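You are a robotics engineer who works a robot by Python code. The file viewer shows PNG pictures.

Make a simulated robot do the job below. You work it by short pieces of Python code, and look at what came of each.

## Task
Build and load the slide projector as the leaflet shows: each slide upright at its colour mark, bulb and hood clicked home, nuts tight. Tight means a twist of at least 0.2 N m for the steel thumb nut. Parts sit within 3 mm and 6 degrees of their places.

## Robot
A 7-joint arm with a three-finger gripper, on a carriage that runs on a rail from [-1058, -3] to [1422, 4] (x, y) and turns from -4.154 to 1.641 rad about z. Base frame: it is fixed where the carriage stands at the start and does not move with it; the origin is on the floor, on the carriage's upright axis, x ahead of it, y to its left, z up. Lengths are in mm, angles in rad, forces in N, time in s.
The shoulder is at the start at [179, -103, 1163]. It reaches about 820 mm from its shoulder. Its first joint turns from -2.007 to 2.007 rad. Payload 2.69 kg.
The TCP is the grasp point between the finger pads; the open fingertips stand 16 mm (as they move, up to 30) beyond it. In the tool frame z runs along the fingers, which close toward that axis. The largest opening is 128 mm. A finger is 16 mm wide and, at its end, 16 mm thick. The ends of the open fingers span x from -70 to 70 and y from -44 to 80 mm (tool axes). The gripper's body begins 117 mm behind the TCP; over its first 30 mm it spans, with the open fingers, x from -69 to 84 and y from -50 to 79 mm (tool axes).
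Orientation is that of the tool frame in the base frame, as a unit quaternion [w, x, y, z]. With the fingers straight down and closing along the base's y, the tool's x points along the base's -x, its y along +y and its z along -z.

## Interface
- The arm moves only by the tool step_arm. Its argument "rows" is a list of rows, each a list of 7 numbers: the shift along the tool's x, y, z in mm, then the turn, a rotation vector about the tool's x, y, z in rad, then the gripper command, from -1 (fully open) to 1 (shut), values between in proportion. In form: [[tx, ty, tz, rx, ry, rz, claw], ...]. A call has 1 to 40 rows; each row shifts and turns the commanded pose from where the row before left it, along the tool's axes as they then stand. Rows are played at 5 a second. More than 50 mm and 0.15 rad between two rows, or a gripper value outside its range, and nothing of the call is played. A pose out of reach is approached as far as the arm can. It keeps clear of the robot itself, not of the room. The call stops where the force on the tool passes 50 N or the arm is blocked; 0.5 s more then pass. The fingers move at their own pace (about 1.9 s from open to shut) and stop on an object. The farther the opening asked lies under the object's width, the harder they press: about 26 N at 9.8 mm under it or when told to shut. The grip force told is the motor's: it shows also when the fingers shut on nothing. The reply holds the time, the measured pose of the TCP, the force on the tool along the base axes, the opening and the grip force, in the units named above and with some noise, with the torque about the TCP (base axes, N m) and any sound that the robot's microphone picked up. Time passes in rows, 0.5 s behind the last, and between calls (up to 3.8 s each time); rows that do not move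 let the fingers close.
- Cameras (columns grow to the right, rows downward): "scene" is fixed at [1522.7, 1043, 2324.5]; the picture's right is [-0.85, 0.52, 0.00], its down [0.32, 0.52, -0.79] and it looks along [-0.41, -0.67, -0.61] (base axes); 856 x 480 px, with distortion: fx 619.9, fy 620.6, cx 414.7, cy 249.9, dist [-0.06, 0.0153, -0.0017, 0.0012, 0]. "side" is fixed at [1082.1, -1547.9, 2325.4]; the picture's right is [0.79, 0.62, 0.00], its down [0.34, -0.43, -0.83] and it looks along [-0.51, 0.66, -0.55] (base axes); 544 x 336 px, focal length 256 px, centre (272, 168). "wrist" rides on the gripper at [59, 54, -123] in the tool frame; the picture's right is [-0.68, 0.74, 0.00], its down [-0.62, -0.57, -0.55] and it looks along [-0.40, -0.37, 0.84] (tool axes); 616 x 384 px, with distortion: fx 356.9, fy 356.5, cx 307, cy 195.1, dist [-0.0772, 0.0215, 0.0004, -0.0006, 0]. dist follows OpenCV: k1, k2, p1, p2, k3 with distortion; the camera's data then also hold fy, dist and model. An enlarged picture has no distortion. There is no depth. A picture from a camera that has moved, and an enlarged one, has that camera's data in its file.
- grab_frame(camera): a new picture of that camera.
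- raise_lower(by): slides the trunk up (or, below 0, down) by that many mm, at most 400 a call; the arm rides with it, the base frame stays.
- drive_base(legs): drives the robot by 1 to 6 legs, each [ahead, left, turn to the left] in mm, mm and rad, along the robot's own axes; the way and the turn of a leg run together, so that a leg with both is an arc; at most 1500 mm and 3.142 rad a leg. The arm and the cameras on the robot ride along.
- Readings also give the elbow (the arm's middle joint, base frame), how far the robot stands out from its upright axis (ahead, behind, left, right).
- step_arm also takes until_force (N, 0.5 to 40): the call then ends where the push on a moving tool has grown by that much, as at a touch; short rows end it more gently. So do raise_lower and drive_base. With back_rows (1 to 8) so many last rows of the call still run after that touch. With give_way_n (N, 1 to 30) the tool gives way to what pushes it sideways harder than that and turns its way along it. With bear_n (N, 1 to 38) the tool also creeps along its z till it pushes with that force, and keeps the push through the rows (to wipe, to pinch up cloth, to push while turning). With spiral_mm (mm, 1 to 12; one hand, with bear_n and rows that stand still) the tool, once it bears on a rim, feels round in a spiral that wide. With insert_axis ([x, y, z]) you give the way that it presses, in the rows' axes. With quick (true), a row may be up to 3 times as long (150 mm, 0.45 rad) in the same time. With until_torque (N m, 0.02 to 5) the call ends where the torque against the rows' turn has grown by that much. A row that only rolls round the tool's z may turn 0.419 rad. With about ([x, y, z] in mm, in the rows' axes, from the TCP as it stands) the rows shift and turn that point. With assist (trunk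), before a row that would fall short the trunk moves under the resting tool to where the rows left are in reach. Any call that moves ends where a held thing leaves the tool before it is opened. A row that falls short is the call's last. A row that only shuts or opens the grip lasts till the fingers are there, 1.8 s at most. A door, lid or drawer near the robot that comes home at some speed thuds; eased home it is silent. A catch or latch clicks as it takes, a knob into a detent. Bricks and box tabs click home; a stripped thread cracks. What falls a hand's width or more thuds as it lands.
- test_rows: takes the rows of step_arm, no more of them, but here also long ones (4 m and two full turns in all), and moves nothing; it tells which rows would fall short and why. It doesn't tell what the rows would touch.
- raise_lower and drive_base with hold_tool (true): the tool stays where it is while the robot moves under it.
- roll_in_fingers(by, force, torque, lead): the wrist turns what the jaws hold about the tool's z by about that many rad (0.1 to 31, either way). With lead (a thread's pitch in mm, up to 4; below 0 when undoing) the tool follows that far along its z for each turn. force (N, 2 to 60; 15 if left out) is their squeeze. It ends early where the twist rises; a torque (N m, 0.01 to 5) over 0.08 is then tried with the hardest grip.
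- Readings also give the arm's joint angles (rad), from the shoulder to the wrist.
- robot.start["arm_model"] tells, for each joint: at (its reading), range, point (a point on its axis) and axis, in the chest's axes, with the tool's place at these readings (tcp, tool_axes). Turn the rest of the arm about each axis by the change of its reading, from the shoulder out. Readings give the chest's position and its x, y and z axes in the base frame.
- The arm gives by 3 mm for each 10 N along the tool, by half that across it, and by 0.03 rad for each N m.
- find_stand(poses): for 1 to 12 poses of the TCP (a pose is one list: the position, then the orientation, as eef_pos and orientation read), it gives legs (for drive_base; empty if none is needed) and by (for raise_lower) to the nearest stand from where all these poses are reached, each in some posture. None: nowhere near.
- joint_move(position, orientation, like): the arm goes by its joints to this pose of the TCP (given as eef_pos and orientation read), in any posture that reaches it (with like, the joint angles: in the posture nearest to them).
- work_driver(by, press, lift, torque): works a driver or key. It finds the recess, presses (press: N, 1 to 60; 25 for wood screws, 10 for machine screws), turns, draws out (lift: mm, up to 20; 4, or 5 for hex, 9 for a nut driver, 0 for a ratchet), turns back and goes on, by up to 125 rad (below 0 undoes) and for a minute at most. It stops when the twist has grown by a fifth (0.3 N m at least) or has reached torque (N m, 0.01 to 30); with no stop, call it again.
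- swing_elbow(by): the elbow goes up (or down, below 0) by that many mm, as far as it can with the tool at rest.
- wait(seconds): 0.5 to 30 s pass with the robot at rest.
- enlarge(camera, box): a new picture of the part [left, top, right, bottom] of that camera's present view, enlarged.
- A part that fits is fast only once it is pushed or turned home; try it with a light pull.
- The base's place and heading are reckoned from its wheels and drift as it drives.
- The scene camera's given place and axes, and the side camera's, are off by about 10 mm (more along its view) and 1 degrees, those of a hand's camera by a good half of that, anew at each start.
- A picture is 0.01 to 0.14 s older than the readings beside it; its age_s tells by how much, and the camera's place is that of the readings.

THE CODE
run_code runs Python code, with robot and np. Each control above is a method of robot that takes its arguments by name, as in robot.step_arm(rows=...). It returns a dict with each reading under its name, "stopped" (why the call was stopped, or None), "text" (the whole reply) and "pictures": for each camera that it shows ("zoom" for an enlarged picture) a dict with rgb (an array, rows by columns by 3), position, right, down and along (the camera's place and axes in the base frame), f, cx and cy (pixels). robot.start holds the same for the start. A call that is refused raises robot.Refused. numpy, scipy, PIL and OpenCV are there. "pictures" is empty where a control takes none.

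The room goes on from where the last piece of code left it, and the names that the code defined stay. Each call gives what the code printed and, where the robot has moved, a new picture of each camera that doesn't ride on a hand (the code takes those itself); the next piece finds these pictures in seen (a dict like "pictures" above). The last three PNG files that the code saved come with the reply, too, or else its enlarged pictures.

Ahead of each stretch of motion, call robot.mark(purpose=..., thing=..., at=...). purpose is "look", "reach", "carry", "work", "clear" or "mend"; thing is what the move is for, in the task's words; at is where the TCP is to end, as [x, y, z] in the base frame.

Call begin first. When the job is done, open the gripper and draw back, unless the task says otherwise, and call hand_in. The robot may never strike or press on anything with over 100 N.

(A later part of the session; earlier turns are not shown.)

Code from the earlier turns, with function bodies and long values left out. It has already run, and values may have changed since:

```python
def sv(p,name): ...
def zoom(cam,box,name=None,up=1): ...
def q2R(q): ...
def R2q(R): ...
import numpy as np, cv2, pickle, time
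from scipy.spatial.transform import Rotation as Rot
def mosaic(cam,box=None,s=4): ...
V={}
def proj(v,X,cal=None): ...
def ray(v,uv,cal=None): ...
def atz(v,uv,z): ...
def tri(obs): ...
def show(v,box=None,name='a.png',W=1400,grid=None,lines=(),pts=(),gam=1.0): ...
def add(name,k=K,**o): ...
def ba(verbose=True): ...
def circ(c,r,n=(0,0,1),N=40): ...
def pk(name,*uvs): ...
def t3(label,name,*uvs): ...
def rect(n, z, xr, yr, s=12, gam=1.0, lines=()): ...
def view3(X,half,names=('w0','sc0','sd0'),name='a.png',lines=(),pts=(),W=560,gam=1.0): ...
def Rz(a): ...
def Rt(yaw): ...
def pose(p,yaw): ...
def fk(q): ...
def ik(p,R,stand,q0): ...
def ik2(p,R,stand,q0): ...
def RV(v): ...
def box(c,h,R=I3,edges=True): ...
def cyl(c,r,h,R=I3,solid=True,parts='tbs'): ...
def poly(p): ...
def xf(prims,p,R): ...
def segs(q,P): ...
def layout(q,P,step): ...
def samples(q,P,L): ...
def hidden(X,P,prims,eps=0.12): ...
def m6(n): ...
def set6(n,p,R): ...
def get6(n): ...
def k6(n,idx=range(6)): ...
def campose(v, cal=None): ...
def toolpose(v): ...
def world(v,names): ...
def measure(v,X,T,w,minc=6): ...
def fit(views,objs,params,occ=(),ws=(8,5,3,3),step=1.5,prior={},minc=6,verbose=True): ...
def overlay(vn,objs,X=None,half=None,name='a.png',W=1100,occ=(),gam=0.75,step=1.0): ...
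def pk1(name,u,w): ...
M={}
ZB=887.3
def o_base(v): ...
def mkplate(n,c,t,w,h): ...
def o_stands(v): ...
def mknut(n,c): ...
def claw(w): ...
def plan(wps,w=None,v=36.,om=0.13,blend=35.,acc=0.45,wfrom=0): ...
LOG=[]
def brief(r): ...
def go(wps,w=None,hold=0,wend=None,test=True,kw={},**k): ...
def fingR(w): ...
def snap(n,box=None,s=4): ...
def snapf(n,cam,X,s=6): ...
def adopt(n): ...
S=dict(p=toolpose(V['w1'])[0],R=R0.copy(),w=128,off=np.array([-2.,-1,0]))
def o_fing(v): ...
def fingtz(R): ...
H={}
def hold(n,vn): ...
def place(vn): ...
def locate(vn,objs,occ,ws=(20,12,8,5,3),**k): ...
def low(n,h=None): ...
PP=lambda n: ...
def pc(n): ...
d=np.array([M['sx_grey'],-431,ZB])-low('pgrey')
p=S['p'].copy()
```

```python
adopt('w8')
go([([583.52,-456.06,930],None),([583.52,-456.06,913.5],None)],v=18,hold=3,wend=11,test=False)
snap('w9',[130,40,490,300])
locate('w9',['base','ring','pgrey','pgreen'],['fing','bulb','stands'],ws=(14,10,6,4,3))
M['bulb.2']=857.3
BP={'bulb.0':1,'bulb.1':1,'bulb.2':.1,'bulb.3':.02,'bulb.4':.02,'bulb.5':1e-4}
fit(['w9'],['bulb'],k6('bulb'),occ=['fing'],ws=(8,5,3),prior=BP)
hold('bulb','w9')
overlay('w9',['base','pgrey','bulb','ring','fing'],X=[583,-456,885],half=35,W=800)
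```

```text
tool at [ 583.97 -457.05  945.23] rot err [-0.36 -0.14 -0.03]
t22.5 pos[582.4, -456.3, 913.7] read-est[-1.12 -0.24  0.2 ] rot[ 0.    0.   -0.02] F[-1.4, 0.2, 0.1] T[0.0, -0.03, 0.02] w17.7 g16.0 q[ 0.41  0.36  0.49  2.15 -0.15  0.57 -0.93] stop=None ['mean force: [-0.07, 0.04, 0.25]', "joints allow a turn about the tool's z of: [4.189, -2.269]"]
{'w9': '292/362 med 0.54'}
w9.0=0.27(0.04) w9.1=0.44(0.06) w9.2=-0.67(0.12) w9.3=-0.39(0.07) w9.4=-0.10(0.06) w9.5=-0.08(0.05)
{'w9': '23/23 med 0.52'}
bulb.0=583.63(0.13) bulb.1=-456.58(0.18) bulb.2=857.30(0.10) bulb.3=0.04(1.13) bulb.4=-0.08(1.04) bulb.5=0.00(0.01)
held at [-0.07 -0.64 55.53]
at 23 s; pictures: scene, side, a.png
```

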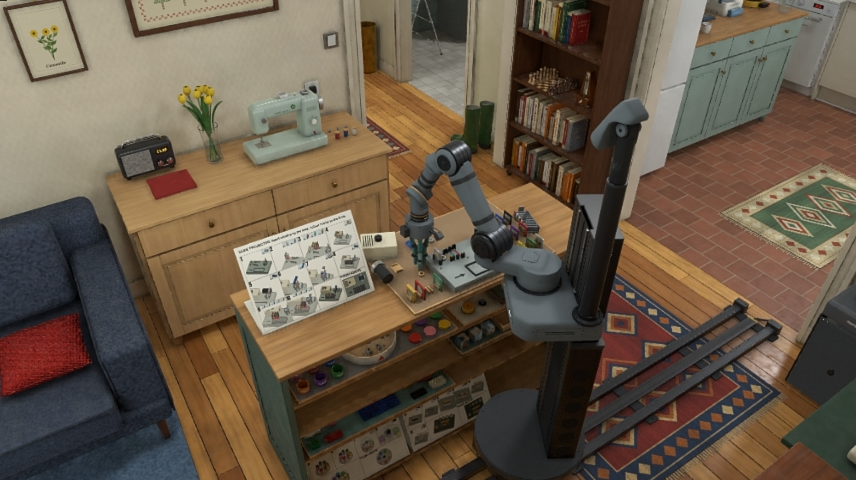

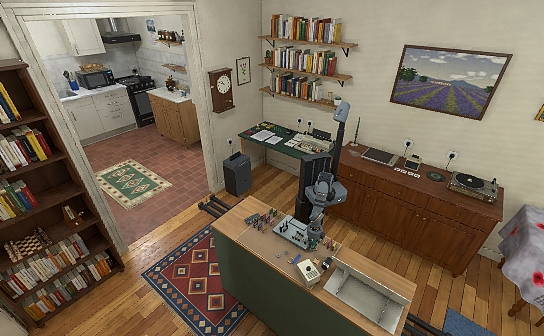

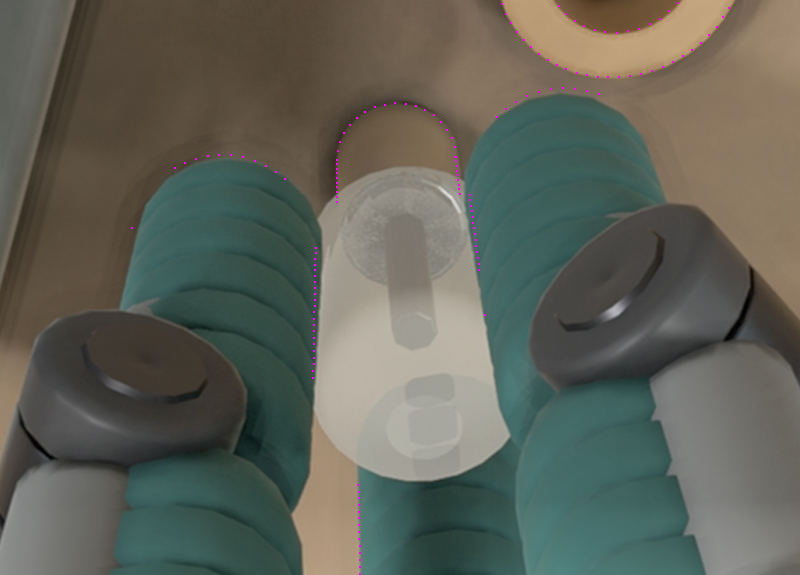

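```python
adopt('w9')
SOCK=np.array([498.3,-431,ZB+12])
off=toolpose(V['w9'])[1]@H['p']
tgt=SOCK-off;print(tgt)
robot.mark(purpose='carry',thing='bulb',at=list(tgt-[0,0,10]))
p=S['p'].copy()
go([([p[0],p[1],1010],None),([tgt[0],tgt[1],1010],None),(tgt+[0,0,15],None),(tgt+[0,0,3.5],None)],v=[30,30,20,8],blend=[35,20,1],test=False)
snap('w10',[60,20,500,260])
locate('w10',['base','pgrey'],['fing','bulb'])
fit(['w10'],['bulb'],k6('bulb'),occ=['fing'],ws=(8,5,3),prior=BP)
overlay('w10',['base','pgrey','bulb'],X=SOCK,half=25,W=700,occ=['fing'])
```

```text
tool at [ 583.79 -455.62  912.83] rot err [-0.39 -0.1  -0.08]
[ 498.46 -430.04  954.83]
t25.2 pos[498.4, -431.9, 958.0] read-est[-0.06 -1.86 -0.33] rot[ 0.    0.   -0.02] F[-1.3, 0.8, 0.0] T[0.01, -0.03, -0.04] w17.7 g16.0 q[ 0.56  0.4   0.25  2.32 -0.17  0.67 -1.16] stop=None ["joints allow a turn about the tool's z of: [4.363, -2.094]"]
{'w10': '964/1118 med 0.88'}
w10.0=0.86(0.10) w10.1=-0.26(0.10) w10.2=-0.18(0.12) w10.3=-0.30(0.10) w10.4=-0.29(0.08) w10.5=-0.16(0.03)
{'w10': '19/23 med 0.40'}
bulb.0=499.55(0.12) bulb.1=-431.03(0.14) bulb.2=902.62(0.10) bulb.3=0.08(1.12) bulb.4=-0.17(1.05) bulb.5=-0.09(0.01)
at 25 s; pictures: scene, side, a.png
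```

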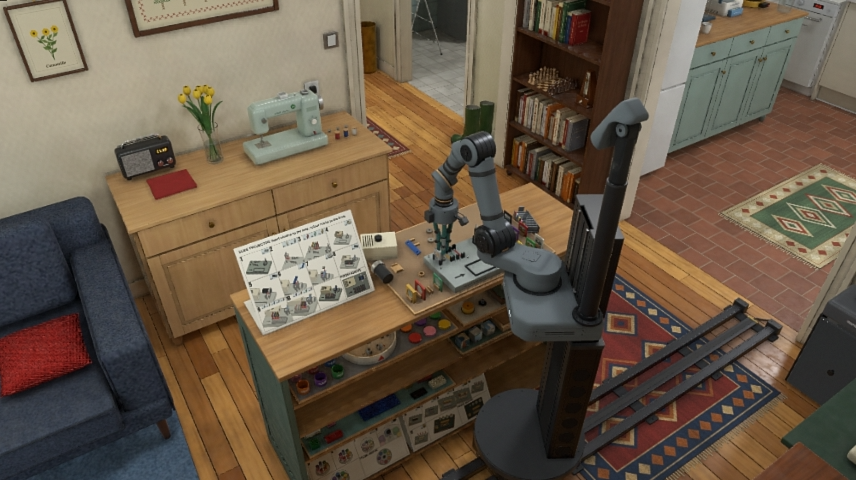

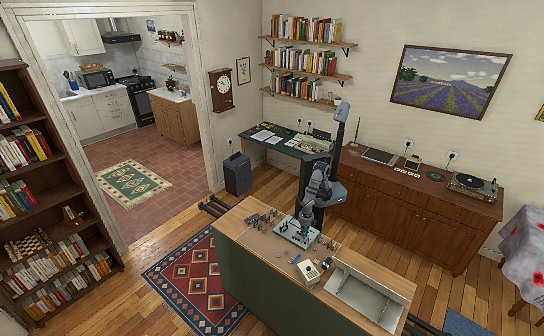

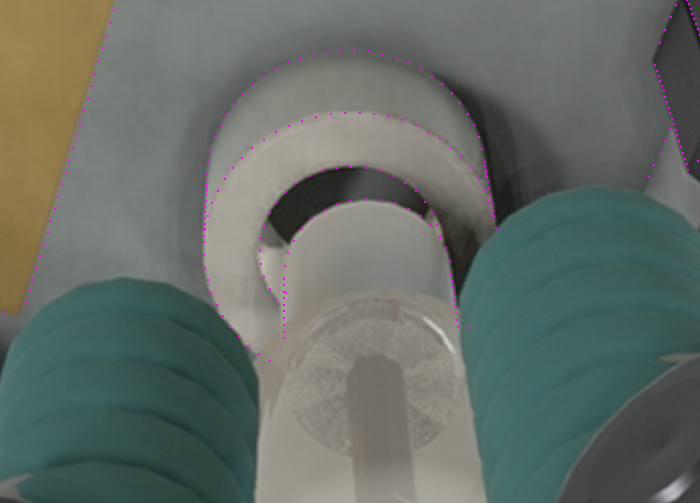

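```python
adopt('w10');hold('bulb','w10')
d=SOCK-get6('bulb')[0];p=S['p'].copy();d[0]+=0.15
go([(p+[d[0],d[1],-2],None),(p+d+[0,0,-14],None)],v=[3,4],blend=0.5,test=False,kw=dict(until_force=5))
print('foot z',S['p'][2]-H['p'][2])
snap('w11',[60,20,500,260])
locate('w11',['base','pgrey'],['fing','bulb'],ws=(14,10,6,4,3));print(get6('bulb')[0])
overlay('w11',['base','pgrey','bulb'],X=SOCK,half=25,W=700,occ=['fing'])
```

```text
tool at [ 499.33 -430.29  958.15] rot err [-0.3  -0.29 -0.16]
held at [-0.18 -0.41 55.53]
t26.6 pos[496.9, -431.7, 953.7] read-est[-1.2 -1.5  0.5] rot[ 0.    0.   -0.02] F[0.9, -0.1, 0.1] T[0.02, 0.01, -0.01] w17.7 g15.8 q[ 0.57  0.4   0.26  2.33 -0.16  0.64 -1.16] stop=stopped in row 4: the force on the tool changed by as much as was asked; the commanded pose now lies on the row's line, as far along as the tool got ["joints allow a turn about the tool's z of: [4.363, -2.094]", "stopped in row 4: the force on the tool changed by as much as was asked; the commanded pose now lies on the row's line, as far along as the tool got"]
foot z 897.6687719599485
{'w11': '993/1140 med 0.99'}
w11.0=-0.66(0.09) w11.1=0.18(0.10) w11.2=0.90(0.12) w11.3=-0.39(0.10) w11.4=-0.31(0.08) w11.5=-0.14(0.03)
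[ 497.68 -430.84  898.57]
at 27 s; pictures: scene, side, a.png
```

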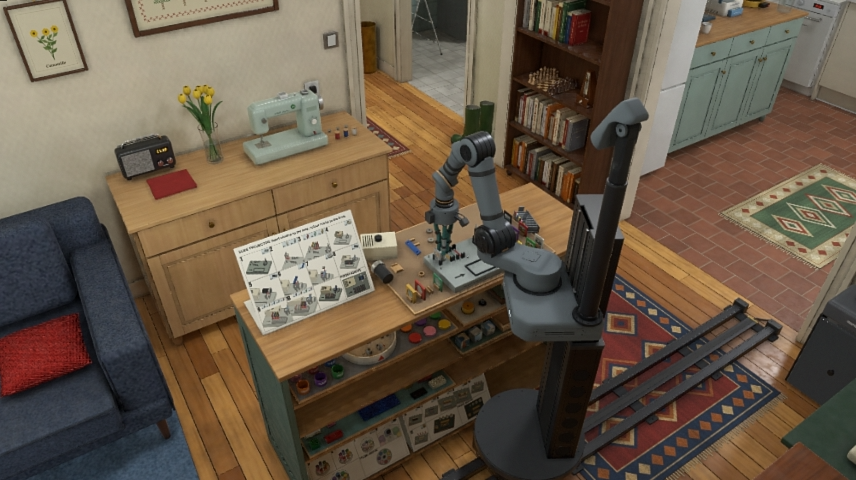

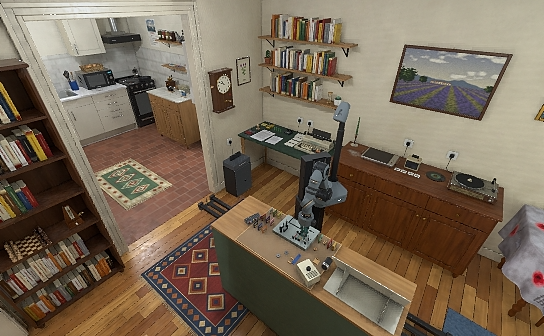

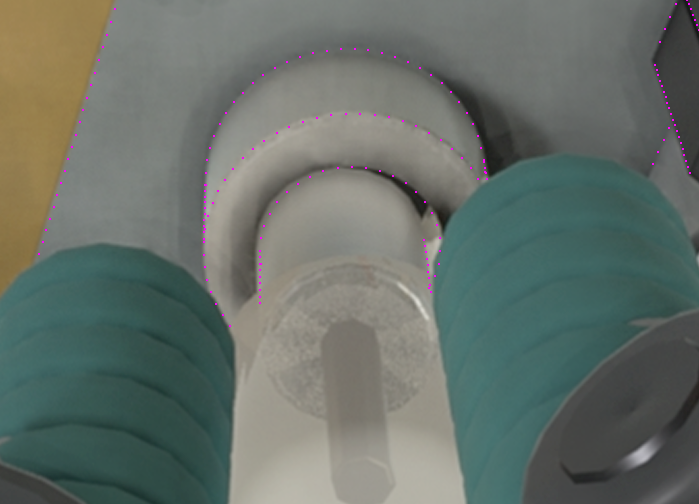

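```python
adopt('w11');p=S['p'].copy()
go([(p+[0.7,-0.1,0],None),(p+[0.7,-0.1,-14],None)],v=[2,3],blend=0.3,test=False,kw=dict(until_force=7))
print('foot z',S['p'][2]-H['p'][2])
snap('w12',[60,20,500,260])
locate('w12',['base','pgrey'],['fing','bulb'],ws=(14,10,6,4,3));print(get6('bulb')[0])
overlay('w12',['base','pgrey','bulb'],X=SOCK,half=25,W=700,occ=['fing'])
```

```text
tool at [ 497.44 -430.02  954.1 ] rot err [-0.39 -0.31 -0.14]
t28.7 pos[496.7, -432.3, 942.4] read-est[-1.2 -1.5  0.5] rot[-0.14 -0.08 -0.02] F[-0.5, -1.6, 0.8] T[-0.05, -0.04, 0.04] w17.7 g15.7 q[ 0.56  0.41  0.29  2.34 -0.15  0.59 -1.14] stop=stopped in row 7: the force on the tool changed by as much as was asked; the commanded pose now lies on the row's line, as far along as the tool got ["joints allow a turn about the tool's z of: [4.363, -2.094]", 'heard: snap', "stopped in row 7: the force on the tool changed by as much as was asked; the commanded pose now lies on the row's line, as far along as the tool got"]
foot z 886.3687719599484
{'w12': '921/1096 med 0.94'}
w12.0=0.01(0.07) w12.1=0.49(0.07) w12.2=1.16(0.11) w12.3=-0.52(0.09) w12.4=-0.40(0.08) w12.5=-0.13(0.03)
[ 498.24 -431.25  887.53]
at 29 s; pictures: scene, side, a.png
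```

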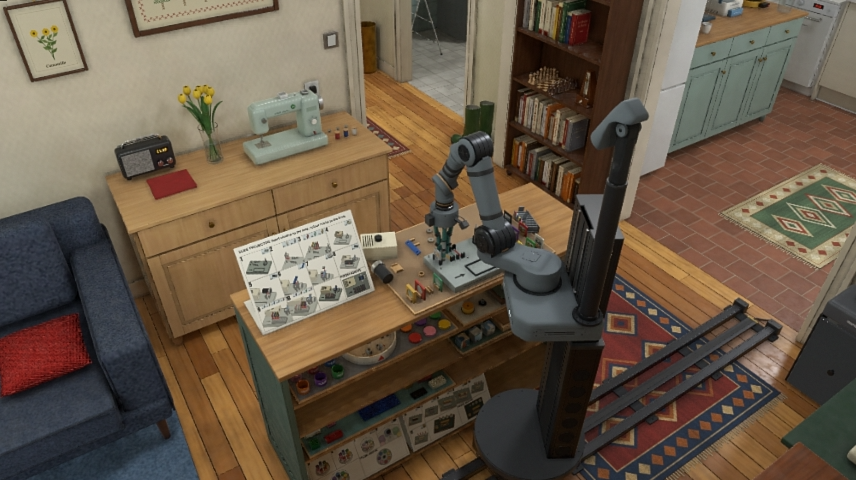

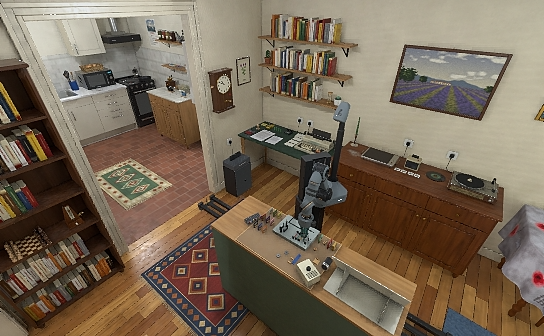

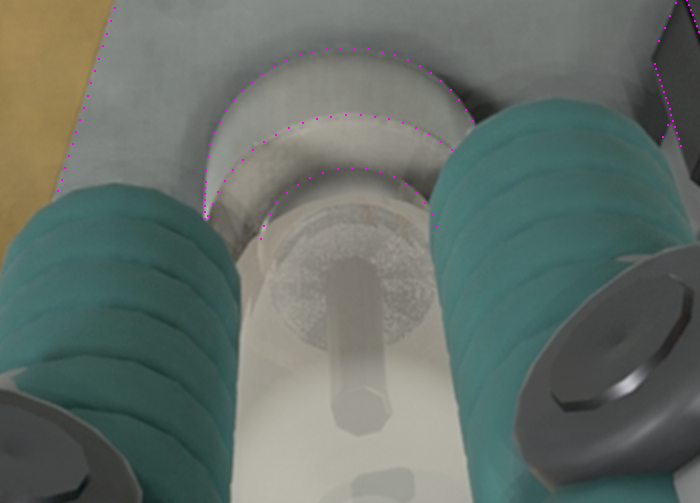

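```python
adopt('w12');H.clear()
robot.mark(purpose='clear',thing='bulb',at=[S['p'][0],S['p'][1],985])
go([],hold=2,wend=25)
def offs(t): return (t+16)/6.
def wgrip(t): return 2*((t+16)/1.5-8)
g=np.array([M['pyellow.0']+offs(11),M['pyellow.1'],909.3-20+28.8])
robot.mark(purpose='reach',thing='yellow plate',at=list(g))
p=S['p'].copy()
go([([p[0],p[1],992],None),([g[0],g[1],985],None),(g+[0,0,30],None)],w=36,wfrom=40,v=36,blend=[18,35],test=False)
snap('w13',[60,20,560,300])
locate('w13',['pgreen','pred','pyellow','ring','base'],['fing','stands'])
overlay('w13',['pgreen','pred','pyellow'],X=g-[0,0,20],half=50,W=700,occ=['fing','stands'])
```

```text
tool at [ 497.91 -430.31  943.06] rot err [-0.52 -0.4  -0.13]
t29.5 pos[496.7, -431.8, 942.3] read-est[-1.21 -1.49 -0.76] rot[-0.11  0.03  0.09] F[-0.6, 0.4, -0.1] T[-0.01, -0.02, -0.01] w24.6 g0.1 q[ 0.56  0.41  0.29  2.34 -0.15  0.58 -1.14] stop=None ['mean force: [-0.05, -0.33, 0.16]', "joints allow a turn about the tool's z of: [4.363, -2.094]"]
t32.0 pos[698.3, -337.9, 944.9] read-est[-0.74 -0.14 -3.2 ] rot[-0.08  0.14 -0.02] F[0.4, -0.1, -0.7] T[-0.03, -0.02, 0.01] w35.6 g0.2 q[ 0.09  0.3   0.3   2.31 -0.16  0.61 -0.56] stop=None ["joints allow a turn about the tool's z of: [3.84, -2.618]"]
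{'w13': '379/597 med 0.91'}
w13.0=-0.50(0.11) w13.1=-1.42(0.19) w13.2=1.36(0.26) w13.3=1.28(0.12) w13.4=-0.92(0.09) w13.5=0.17(0.04)
at 32 s; pictures: scene, side, a.png
```

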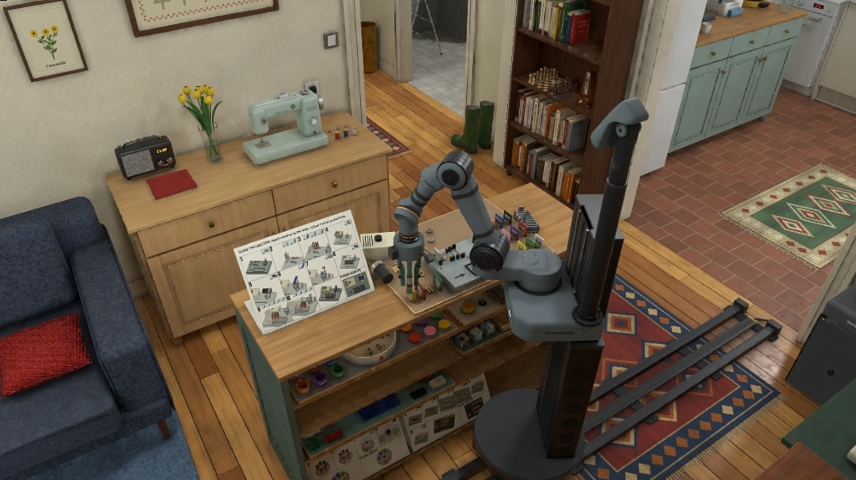

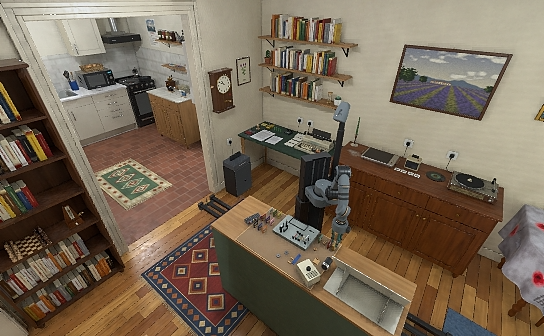

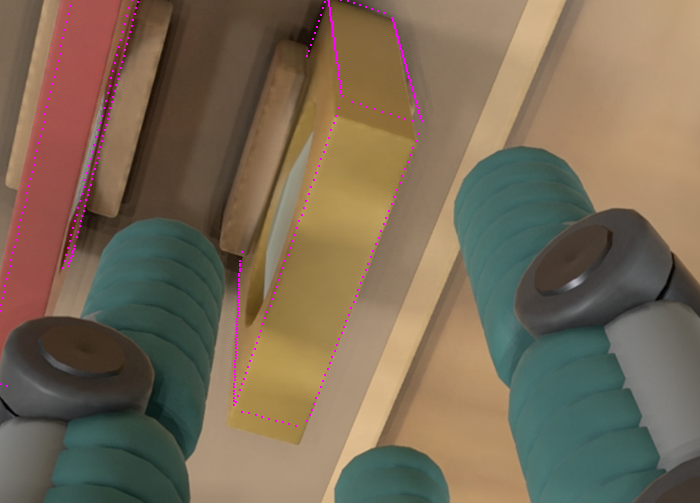

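```python
def coarse(vn,objs,occ,target,rng=(3,3,4),st=0.5,step=2.0):
    """translation search; target: the view's name (moves the tool) or an object's name"""
    v=V[vn];P,R=campose(v);pr=world(v,objs);allp=pr+world(v,[o for o in occ if o not in objs])
    Sm=[samples(q,P,layout(q,P,step)) for q in pr if q['e']];X=np.vstack([s[0] for s in Sm]);T=np.vstack([s[1] for s in Sm])
    uv=proj(v,X);h_,w_=v['img'].shape[:2];m=((X-P)@R[:,2]>10)&(uv[:,0]>30)&(uv[:,0]<w_-30)&(uv[:,1]>30)&(uv[:,1]<h_-30);m[m]=~hidden(X[m],P,allp);X,T=X[m],T[m]
    tg=proj(v,X+0.1*T)-proj(v,X);tg/=np.maximum(np.linalg.norm(tg,axis=1),1e-9)[:,None];nx,ny=-tg[:,1],tg[:,0]
    b=cv2.GaussianBlur((255*(v['img']/255.)**0.75).astype(np.float32),(0,0),2.2 if v['cam']=='wrist' else 1.0);gx=cv2.Sobel(b,cv2.CV_32F,1,0)/8;gy=cv2.Sobel(b,cv2.CV_32F,0,1)/8
    A,B,C=(gx*gx).sum(2),(gx*gy).sum(2),(gy*gy).sum(2)
    D=np.stack(np.meshgrid(*[np.arange(-r,r+1e-6,st) for r in rng],indexing='ij'),-1).reshape(-1,3);sc=np.zeros(len(D))
    for i in range(0,len(D),200):
        u=proj(v,X[None]+D[i:i+200,None]);iu=u[...,0].astype(int).clip(0,w_-1);iv=u[...,1].astype(int).clip(0,h_-1)
        g=np.sqrt(np.maximum(A[iv,iu]*nx*nx+2*B[iv,iu]*nx*ny+C[iv,iu]*ny*ny,0));sc[i:i+200]=np.minimum(g,10).mean(1)
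    d=D[sc.argmax()]
    for i in range(3): M[f'{target}.{i}']+=float(-d[i] if target==vn else d[i])
    return d,sc.max()
RB=np.radians([-0.3,-0.15,-0.07])
def locate(vn,objs,occ,ws=(8,5,3),**k):
    v=V[vn];d0=0.7*(np.array(v['read']['eef_pos'])-S['off']-v['T'][0])
    rb=Rot.from_matrix(q2R(v['read']['orientation'])@v['T'][1].T).as_rotvec()
    for i in range(3): M[f'{vn}.{i}']=float(d0[i]);M[f'{vn}.{i+3}']=float(RB[i]+0.7*rb[i])
    if H: place(vn)
    coarse(vn,objs,occ,vn)
    if H: place(vn)
    fit([vn],objs,k6(vn),occ=occ,ws=ws,prior={f'{vn}.{i}':0.003 for i in(3,4,5)},**k)
    if H: place(vn)
    print('read-vis',np.array(v['read']['eef_pos'])-toolpose(v)[0])
S['off']=np.array([-1.,-1.5,0.])
locate('w13',['pgreen','pred','pyellow','ring','base'],['fing','stands'])
overlay('w13',['pgreen','pred','pyellow'],X=g-[0,0,20],half=50,W=700,occ=['fing','stands'])
```

```text
{'w13': '532/598 med 0.38'}
w13.0=0.95(0.06) w13.1=0.33(0.09) w13.2=-3.05(0.10) w13.3=-0.36(0.05) w13.4=-0.03(0.05) w13.5=-0.04(0.03)
read-vis [-1.69 -0.47 -0.15]
at 32 s; pictures: a.png
```

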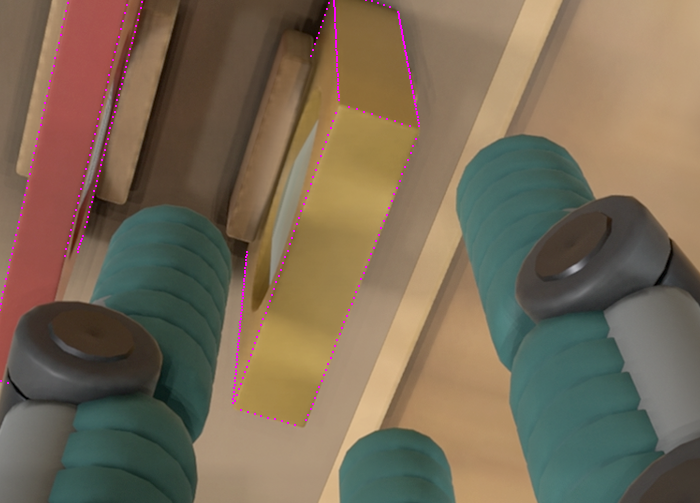

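```python
def grip_plate(n,t,depth,top,vn,objs,occ,dw=7):
    g=np.array([M[n+'.0']+offs(t),M[n+'.1'],top-depth+fingtz((t+16)/1.5)-0.3])
    go([(g+[0,0,min(depth+2,S['p'][2]-g[2]-1)],None),(g,None)],v=20,blend=6,hold=3,wend=max(wgrip(t)-dw,0),test=False)
    snap(vn,[130,40,490,300]);locate(vn,[o for o in objs if o!=n],occ+[n],verbose='short')
    fit([vn],[n],k6(n),occ=occ,ws=(10,6,4,3),prior={n+'.0':1,n+'.1':.5,n+'.2':.2,n+'.3':.005,n+'.4':.03,n+'.5':.03})
    adopt(vn);hold(n,vn)
def look_held(vn,objs,occ,box=[60,20,500,260]):
    n=H['n'];snap(vn,box);locate(vn,objs,occ+[n],verbose='short')
    fit([vn],[n],k6(n),occ=occ+objs,ws=(10,6,4,3),prior={n+'.0':1,n+'.1':.7,n+'.2':.3,n+'.3':.01,n+'.4':.02,n+'.5':.02})
    adopt(vn);hold(n,vn);print('low edge at',low(n))
adopt('w13')
grip_plate('pyellow',11,20,909.3,'w14',['pgreen','pred','ring'],['fing','stands'])
tgt=np.array([M['sx_yellow'],-431,ZB+26])-S['R']@H['p']
robot.mark(purpose='carry',thing='yellow plate',at=list(tgt))
p=S['p'].copy()
go([([p[0],p[1],1012],None),([tgt[0],tgt[1],1012],None),(tgt+[0,0,27],None)],v=[34,36,16],blend=[45,16],test=False)
look_held('w15',['base','pgrey'],['fing','bulb'])
overlay('w15',['base','pyellow'],X=[472,-425,915],half=40,W=700,occ=['fing','pgrey','bulb'])
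```

```text
tool at [ 699.99 -337.43  945.05] rot err [-0.36 -0.03 -0.04]
t34.0 pos[696.0, -339.2, 921.1] read-est[-3.04 -1.44  2.92] rot[-0.06 -0.22  0.09] F[2.5, -0.1, 0.6] T[-0.03, -0.08, -0.02] w19.2 g15.6 q[ 0.08  0.32  0.38  2.35 -0.12  0.47 -0.55] stop=None ['mean force: [2.6, -0.38, 0.32]', "joints allow a turn about the tool's z of: [3.84, -2.793]"]
{'w14': '232/248 med 0.35'}
read-vis [-1.82 -0.77  2.71]
{'w14': '105/131 med 0.27'}
pyellow.0=693.66(0.08) pyellow.1=-337.70(0.13) pyellow.2=883.06(0.19) pyellow.3=-0.05(0.20) pyellow.4=-0.78(0.14) pyellow.5=-0.01(0.17)
tool at [ 697.82 -338.43  918.39] rot err [-0.49 -0.27 -0.06]
held at [ 4.27 -1.27 35.3 ]
t37.1 pos[477.5, -430.8, 978.0] read-est[0.81 1.23 2.4 ] rot[ 0.    0.   -0.02] F[-0.6, 0.0, -0.8] T[-0.04, 0.01, 0.03] w19.2 g15.2 q[ 0.64  0.37  0.18  2.31 -0.2   0.76 -1.23] stop=None ["joints allow a turn about the tool's z of: [4.538, -2.094]"]
{'w15': '1003/1225 med 1.03'}
read-vis [-0.73 -0.58 -0.07]
{'w15': '141/147 med 0.32'}
pyellow.0=473.84(0.07) pyellow.1=-429.45(0.13) pyellow.2=942.74(0.27) pyellow.3=0.02(0.21) pyellow.4=-0.30(0.10) pyellow.5=-0.07(0.14)
tool at [ 478.23 -430.22  978.07] rot err [-0.41  0.02 -0.17]
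held at [ 4.3  -1.31 35.32]
low edge at [ 473.97 -429.44  916.9 ]
at 37 s; pictures: scene, side, a.png
```

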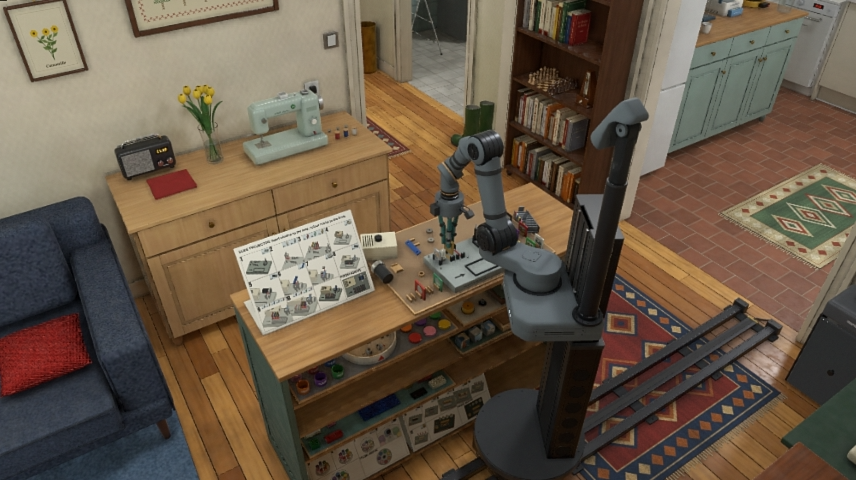

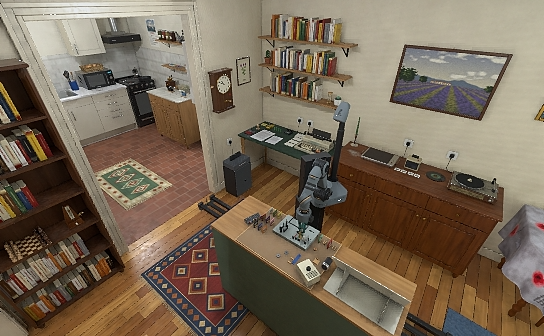

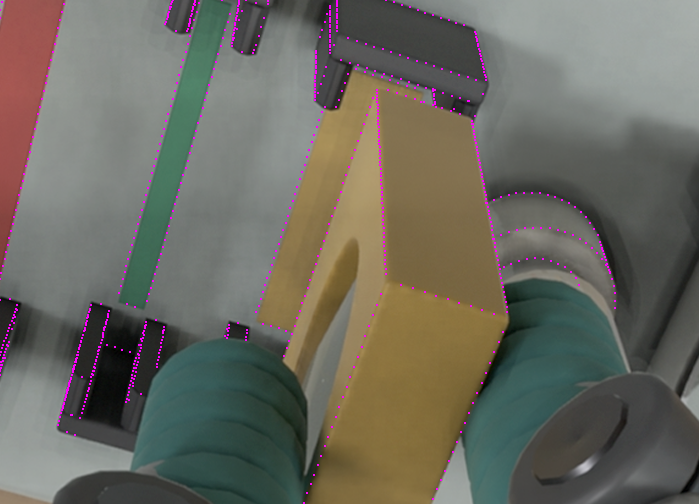

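```python
def insert(n,xy,zbot,first,f=6,v=5,over=2.0,gain=0.9):
    lo_=low(n);d=np.array([xy[0],xy[1],zbot])-lo_;d[:2]*=gain;p=S['p'].copy()
    r=go([(p+[d[0],d[1],-first],None),(p+d+[0,0,-over],None)],v=[4,v],blend=0.8,test=False,kw=dict(until_force=f))
    z=lo_[2]+r['eef_pos'][2]-S['off'][2]-p[2];print('low edge z about',round(z,1));return z
insert('pyellow',[M['sx_yellow'],-431],ZB,4)
look_held('w16',['base','pgrey'],['fing','bulb'])
overlay('w16',['base','pyellow'],X=[472,-425,915],half=40,W=700,occ=['fing','pgrey','bulb'])
```

```text
t39.6 pos[473.9, -433.8, 949.2] read-est[-1.  -1.5  0. ] rot[-0.14 -0.08 -0.02] F[0.5, 0.5, 0.5] T[-0.05, -0.05, 0.01] w19.2 g16.0 q[ 0.64  0.38  0.27  2.35 -0.15  0.61 -1.2 ] stop=stopped in row 9: the force on the tool changed by as much as was asked; the commanded pose now lies on the row's line, as far along as the tool got ["joints allow a turn about the tool's z of: [4.538, -2.094]", "stopped in row 9: the force on the tool changed by as much as was asked; the commanded pose now lies on the row's line, as far along as the tool got"]
low edge z about 888.0
{'w16': '852/1039 med 0.91'}
read-vis [-2.31 -1.88  0.2 ]
{'w16': '105/112 med 0.40'}
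pyellow.0=471.89(0.07) pyellow.1=-431.18(0.20) pyellow.2=913.66(0.27) pyellow.3=-0.06(0.33) pyellow.4=-0.42(0.12) pyellow.5=0.07(0.18)
tool at [ 476.21 -431.92  949.  ] rot err [-0.55 -0.05 -0.11]
held at [ 4.3  -1.25 35.33]
low edge at [ 472.08 -431.21  887.81]
at 40 s; pictures: scene, side, a.png
```

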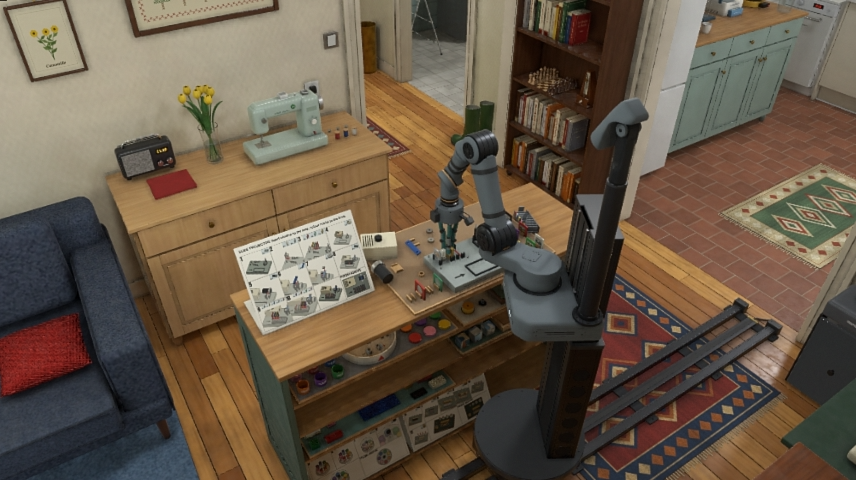

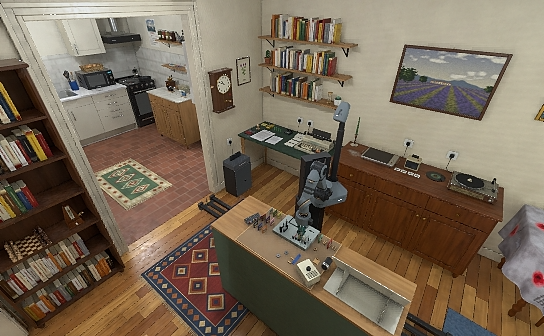

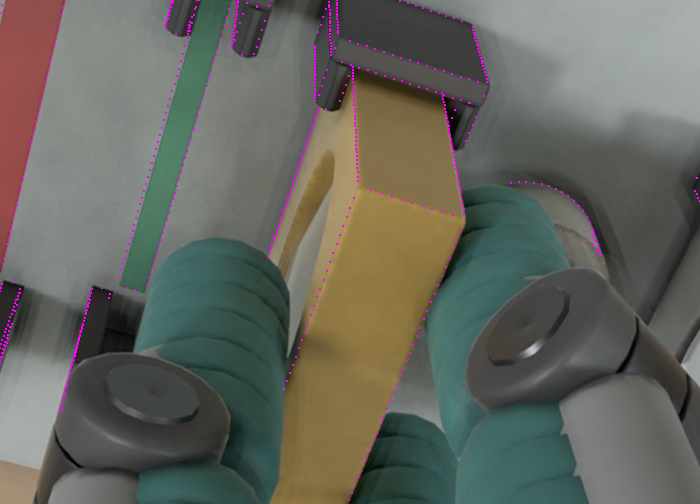

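```python
def release(thing,w,rows=2,z=985):
    robot.mark(purpose='clear',thing=thing,at=[S['p'][0],S['p'][1],z]);go([],hold=rows,wend=w);H.clear()
release('yellow plate',30)
g=np.array([M['pred.0']+offs(7),M['pred.1'],909.3-20+28.5])
robot.mark(purpose='reach',thing='red plate',at=list(g))
p=S['p'].copy()
go([([p[0],p[1],994],None),([g[0],g[1],988],None),(g+[0,0,32],None)],v=36,blend=[18,35],test=False)
snap('w17',[60,20,560,300])
locate('w17',['pgreen','pred','ring','base'],['fing','stands']);adopt('w17')
assert np.abs(S['p']-g)[:2].max()<3
grip_plate('pred',7,20,909.3,'w18',['pgreen','ring','base'],['fing','stands'])
tgt=np.array([M['sx_red'],-431,ZB+26])-S['R']@H['p']
robot.mark(purpose='carry',thing='red plate',at=list(tgt))
p=S['p'].copy()
go([([p[0],p[1],1013],None),([tgt[0],tgt[1],1013],None),(tgt+[0,0,26],None)],v=[34,36,16],blend=[45,16],test=False)
look_held('w19',['base','pyellow'],['fing','bulb'])
overlay('w19',['base','pred','pyellow'],X=[435,-425,915],half=45,W=700,occ=['fing','pgrey','bulb'])
```

```text
t40.3 pos[473.1, -433.1, 948.1] read-est[-3.11 -1.18 -0.9 ] rot[-0.14 -0.08 -0.02] F[0.2, -0.2, -0.4] T[0.02, 0.0, -0.01] w29.7 g0.0 q[ 0.64  0.38  0.27  2.35 -0.15  0.61 -1.2 ] stop=None ['mean force: [0.46, 0.08, 0.4]', "joints allow a turn about the tool's z of: [4.538, -2.094]"]
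t42.9 pos[658.2, -340.0, 948.6] read-est[-3.17 -2.21 -1.2 ] rot[-0.11  0.03 -0.02] F[0.0, 0.1, -0.7] T[-0.01, 0.0, 0.03] w29.7 g0.1 q[ 0.17  0.31  0.24  2.41 -0.15  0.57 -0.64] stop=None ["joints allow a turn about the tool's z of: [3.84, -2.618]"]
{'w17': '521/667 med 0.41'}
w17.0=-1.61(0.06) w17.1=-1.99(0.11) w17.2=-2.05(0.12) w17.3=-0.46(0.06) w17.4=-0.17(0.05) w17.5=-0.09(0.02)
read-vis [-1.56 -0.23  0.85]
tool at [ 659.76 -339.77  947.75] rot err [-0.46 -0.17 -0.09]
t45.2 pos[659.3, -337.9, 917.7] read-est[-2.07 -0.11 -0.03] rot[-0.08  0.14 -0.02] F[-1.9, 0.4, -0.1] T[-0.01, 0.06, 0.02] w13.9 g15.2 q[ 0.15  0.32  0.34  2.44 -0.11  0.41 -0.59] stop=None ['mean force: [-0.82, 0.16, 0.01]', "joints allow a turn about the tool's z of: [3.84, -2.793]"]
{'w18': '225/261 med 0.40'}
read-vis [-2.67 -1.25 -1.07]
{'w18': '111/126 med 0.44'}
pred.0=658.52(0.10) pred.1=-337.89(0.16) pred.2=883.08(0.20) pred.3=0.14(0.22) pred.4=0.21(0.17) pred.5=-0.03(0.20)
tool at [ 661.97 -336.65  918.77] rot err [-0.23 -0.01 -0.13]
held at [ 2.44 -2.69 35.69]
t48.2 pos[434.0, -430.0, 976.1] read-est[ 1.27 -0.11  1.11] rot[-0.11  0.03 -0.02] F[-0.4, 0.0, -0.7] T[0.02, 0.02, 0.0] w13.5 g14.9 q[ 0.75  0.36  0.17  2.34 -0.19  0.74 -1.32] stop=None ["joints allow a turn about the tool's z of: [4.538, -1.92]"]
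{'w19': '958/1253 med 0.84'}
read-vis [-0.46 -1.    0.34]
{'w19': '135/138 med 0.51'}
pred.0=431.11(0.08) pred.1=-430.13(0.16) pred.2=940.10(0.29) pred.3=0.17(0.27) pred.4=0.07(0.10) pred.5=0.11(0.17)
tool at [ 434.46 -429.    975.76] rot err [-0.43 -0.1  -0.1 ]
held at [ 2.52 -2.45 35.66]
low edge at [ 431.08 -430.05  914.28]
at 48 s; pictures: scene, side, a.png
```

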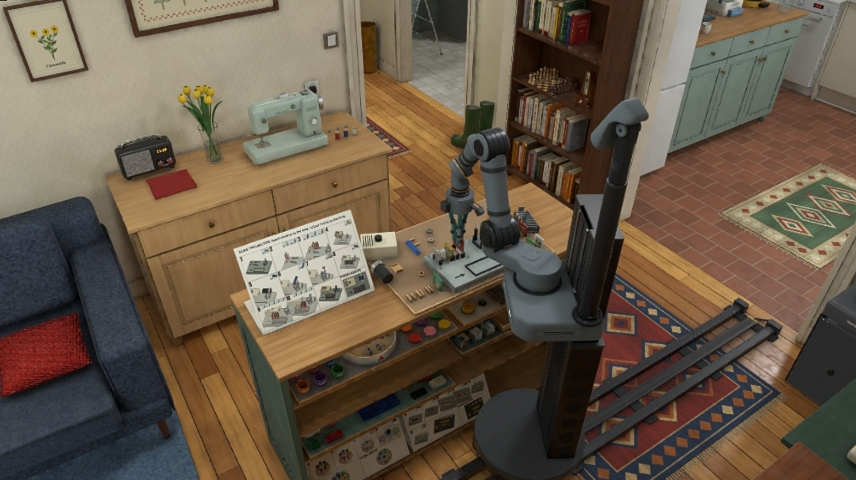

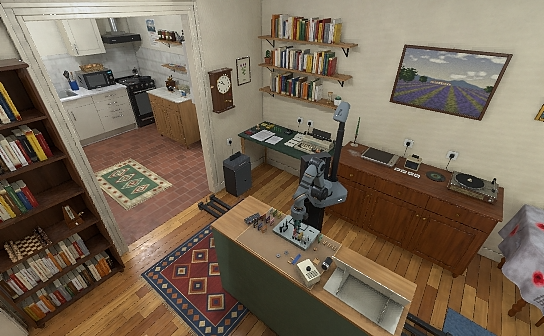

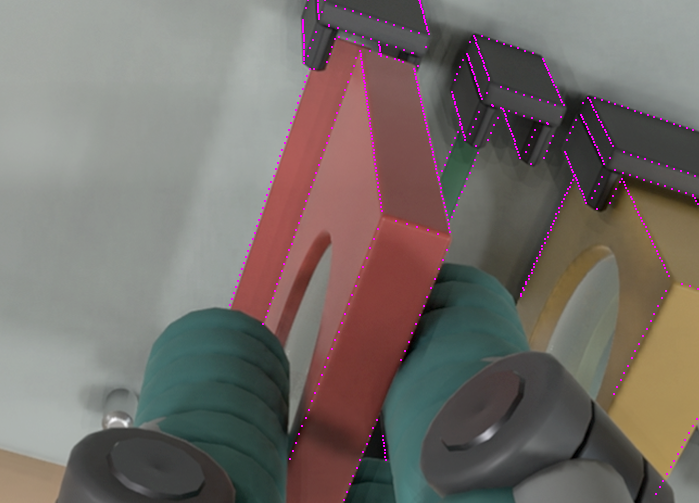

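```python
insert('pred',[M['sx_red'],-431],ZB,2.5)
look_held('w20',['base','pyellow'],['fing','bulb'])
overlay('w20',['base','pred','pyellow'],X=[435,-425,915],half=45,W=600,occ=['fing','pgrey','bulb'])
```

```text
t50.1 pos[430.5, -431.0, 948.7] read-est[-2.34 -1.14  1.93] rot[-0.17 -0.19 -0.02] F[1.7, -0.9, 2.2] T[0.0, -0.09, 0.05] w13.5 g15.4 q[ 0.75  0.37  0.25  2.38 -0.14  0.59 -1.31] stop=None ["joints allow a turn about the tool's z of: [4.538, -1.92]"]
low edge z about 887.2
{'w20': '827/1143 med 0.92'}
read-vis [-1.65 -0.98  0.7 ]
{'w20': '80/88 med 0.65'}
pred.0=428.99(0.20) pred.1=-431.05(0.33) pred.2=912.37(0.30) pred.3=0.15(0.48) pred.4=-0.38(0.42) pred.5=0.11(0.23)
tool at [ 432.15 -430.02  948.  ] rot err [-0.53 -0.3  -0.1 ]
held at [ 2.55 -2.28 35.62]
low edge at [ 429.16 -430.98  886.55]
at 50 s; pictures: scene, side, a.png
```

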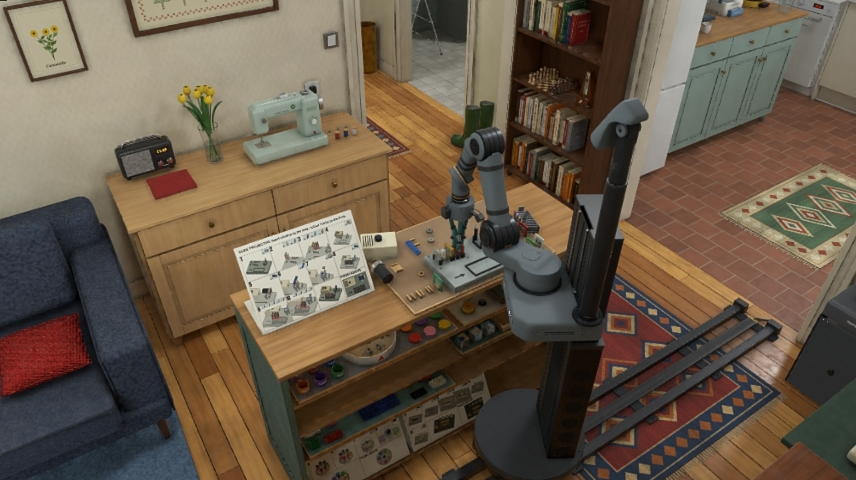

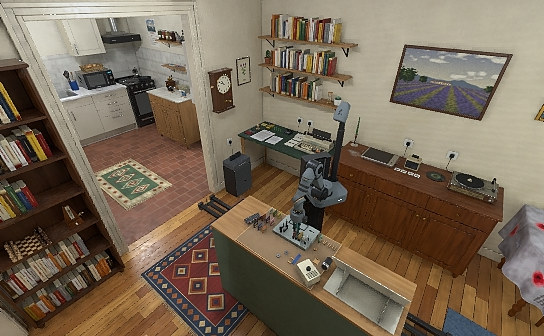

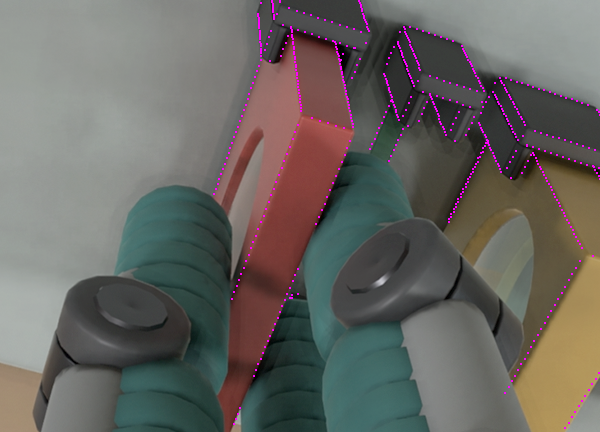

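```python
release('red plate',27)
g=np.array([M['pgreen.0']+offs(3.6),M['pgreen.1'],909.3-9+28.2])
robot.mark(purpose='reach',thing='green plate',at=list(g))
p=S['p'].copy()
go([([p[0],p[1],994],None),([g[0],g[1],988],None),(g+[0,0,20],None)],v=36,blend=[18,28],test=False)
snap('w21',[60,20,560,300])
locate('w21',['pgreen','ring','base'],['fing','stands','pgrey','pyellow','pred','bulb']);adopt('w21')
assert np.abs(S['p']-g)[:2].max()<3
grip_plate('pgreen',3.6,9,909.3,'w22',['ring','base'],['fing','stands','pgrey','pyellow','bulb'])
tgt=np.array([M['sx_green'],-431,ZB+26])-S['R']@H['p']
robot.mark(purpose='carry',thing='green plate',at=list(tgt+[0,0,12]))
p=S['p'].copy()
go([([p[0],p[1],1024],None),([tgt[0],tgt[1],1024],None),(tgt+[0,0,26],None)],v=[34,36,16],blend=[35,12],test=False)
look_held('w23',['base','pyellow','pred'],['fing','bulb'])
overlay('w23',['base','pred','pyellow','pgreen','fing'],X=[450,-425,925],half=45,W=800,occ=['pgrey','bulb'])
```

```text
t51.3 pos[430.6, -431.0, 948.7] read-est[-1.55 -0.98  0.7 ] rot[-0.2  -0.3   0.09] F[-0.5, 1.3, 0.1] T[-0.04, -0.01, 0.02] w27.3 g0.1 q[ 0.75  0.37  0.25  2.38 -0.14  0.59 -1.31] stop=None ['mean force: [0.23, -0.24, 0.35]', "joints allow a turn about the tool's z of: [4.538, -1.92]"]
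t53.6 pos[584.0, -339.2, 947.8] read-est[-2.67 -1.39 -0.7 ] rot[-0.11  0.03 -0.02] F[-1.1, -0.3, 0.0] T[-0.04, 0.0, 0.01] w27.3 g0.1 q[ 0.24  0.49  0.15  2.55 -0.13  0.51 -0.87] stop=None ["joints allow a turn about the tool's z of: [4.189, -2.094]"]
{'w21': '791/924 med 0.39'}
w21.0=-0.82(0.07) w21.1=-1.10(0.08) w21.2=-0.97(0.12) w21.3=-0.42(0.05) w21.4=-0.02(0.05) w21.5=-0.14(0.02)
read-vis [-1.86 -0.29  0.27]
tool at [ 585.86 -338.91  947.53] rot err [-0.42 -0.02 -0.14]
t55.6 pos[585.9, -337.6, 928.2] read-est[-0.77  0.21 -0.06] rot[-0.08  0.14 -0.02] F[-0.1, -0.1, 0.0] T[0.0, 0.03, -0.02] w9.2 g16.4 q[ 0.14  0.64  0.24  2.56 -0.11  0.4  -0.89] stop=None ['mean force: [-0.38, 0.33, 0.58]', "joints allow a turn about the tool's z of: [4.014, -2.094]"]
{'w22': '269/286 med 0.58'}
read-vis [-0.74 -1.44 -0.09]
{'w22': '99/110 med 0.35'}
pgreen.0=583.52(0.13) pgreen.1=-337.90(0.19) pgreen.2=883.09(0.20) pgreen.3=-0.00(0.24) pgreen.4=-0.01(0.19) pgreen.5=-0.07(0.33)
tool at [ 586.64 -336.16  928.29] rot err [-0.43 -0.04 -0.09]
held at [ 2.02 -2.79 45.21]
t58.2 pos[452.4, -431.1, 981.7] read-est[-1.1  -1.5  -2.81] rot[ 0.03  0.11 -0.02] F[0.4, 0.2, -1.3] T[0.0, 0.01, -0.03] w9.2 g16.1 q[ 0.45  0.74  0.22  2.22 -0.22  0.82 -1.43] stop=None ["joints allow a turn about the tool's z of: [4.538, -1.745]"]
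{'w23': '1214/1492 med 0.90'}
read-vis [-0.24 -0.64 -1.5 ]
{'w23': '116/127 med 0.14'}
pgreen.0=449.74(0.08) pgreen.1=-432.04(0.17) pgreen.2=937.99(0.30) pgreen.3=0.15(0.28) pgreen.4=-0.36(0.10) pgreen.5=0.15(0.22)
tool at [ 452.64 -430.46  983.2 ] rot err [-0.27 -0.17 -0.  ]
held at [ 1.93 -2.7  45.2 ]
low edge at [ 449.9  -431.98  912.14]
at 58 s; pictures: scene, side, a.png
```

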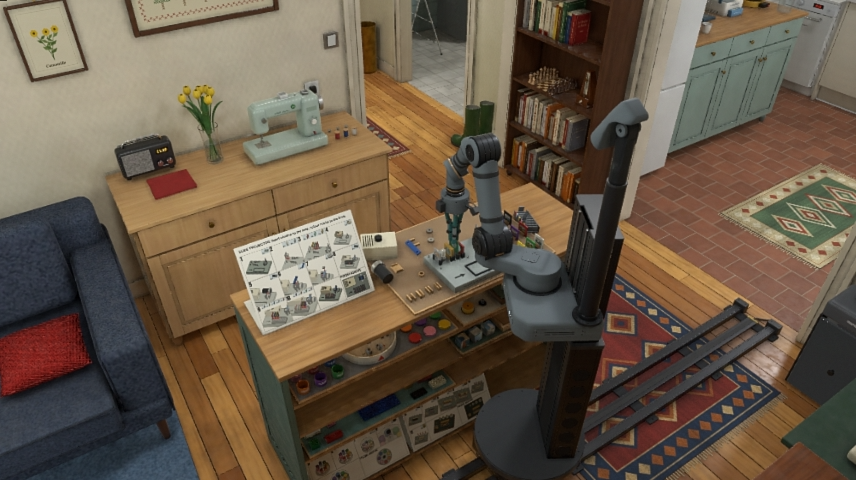

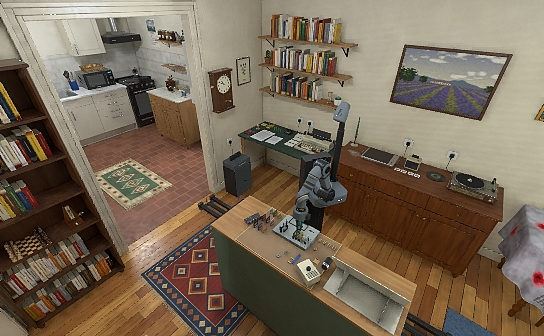

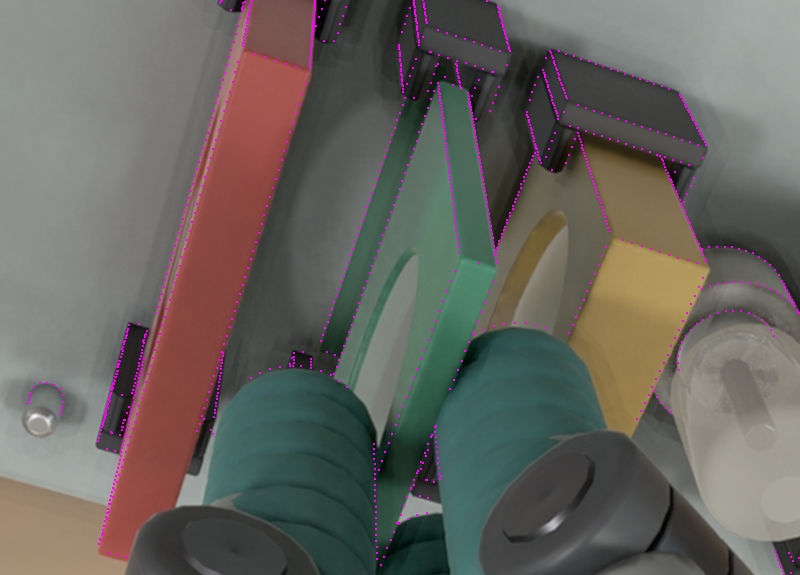

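```python
insert('pgreen',[M['sx_green'],-431],899.0,1.2,over=0,f=5,v=4,gain=1.1)
look_held('w24',['base','pyellow','pred'],['fing','bulb'])
overlay('w24',['base','pred','pyellow','pgreen'],X=[450,-425,925],half=45,W=600,occ=['fing','pgrey','bulb'])
```

```text
t59.8 pos[452.6, -431.1, 969.5] read-est[-0.54 -1.72 -0.56] rot[-0.08  0.14 -0.02] F[0.1, -0.5, 0.6] T[-0.01, -0.01, 0.0] w9.2 g16.1 q[ 0.44  0.76  0.25  2.24 -0.2   0.76 -1.41] stop=None ["joints allow a turn about the tool's z of: [4.538, -1.745]"]
low edge z about 898.4
{'w24': '1145/1396 med 0.92'}
read-vis [-0.49 -1.55 -0.79]
{'w24': '102/116 med 0.12'}
pgreen.0=450.21(0.08) pgreen.1=-431.33(0.21) pgreen.2=925.10(0.30) pgreen.3=-0.07(0.33) pgreen.4=-0.34(0.11) pgreen.5=0.04(0.27)
tool at [ 453.09 -429.55  970.29] rot err [-0.47 -0.23 -0.03]
held at [ 1.93 -2.75 45.19]
low edge at [ 450.37 -431.36  899.25]
at 60 s; pictures: scene, side, a.png
```

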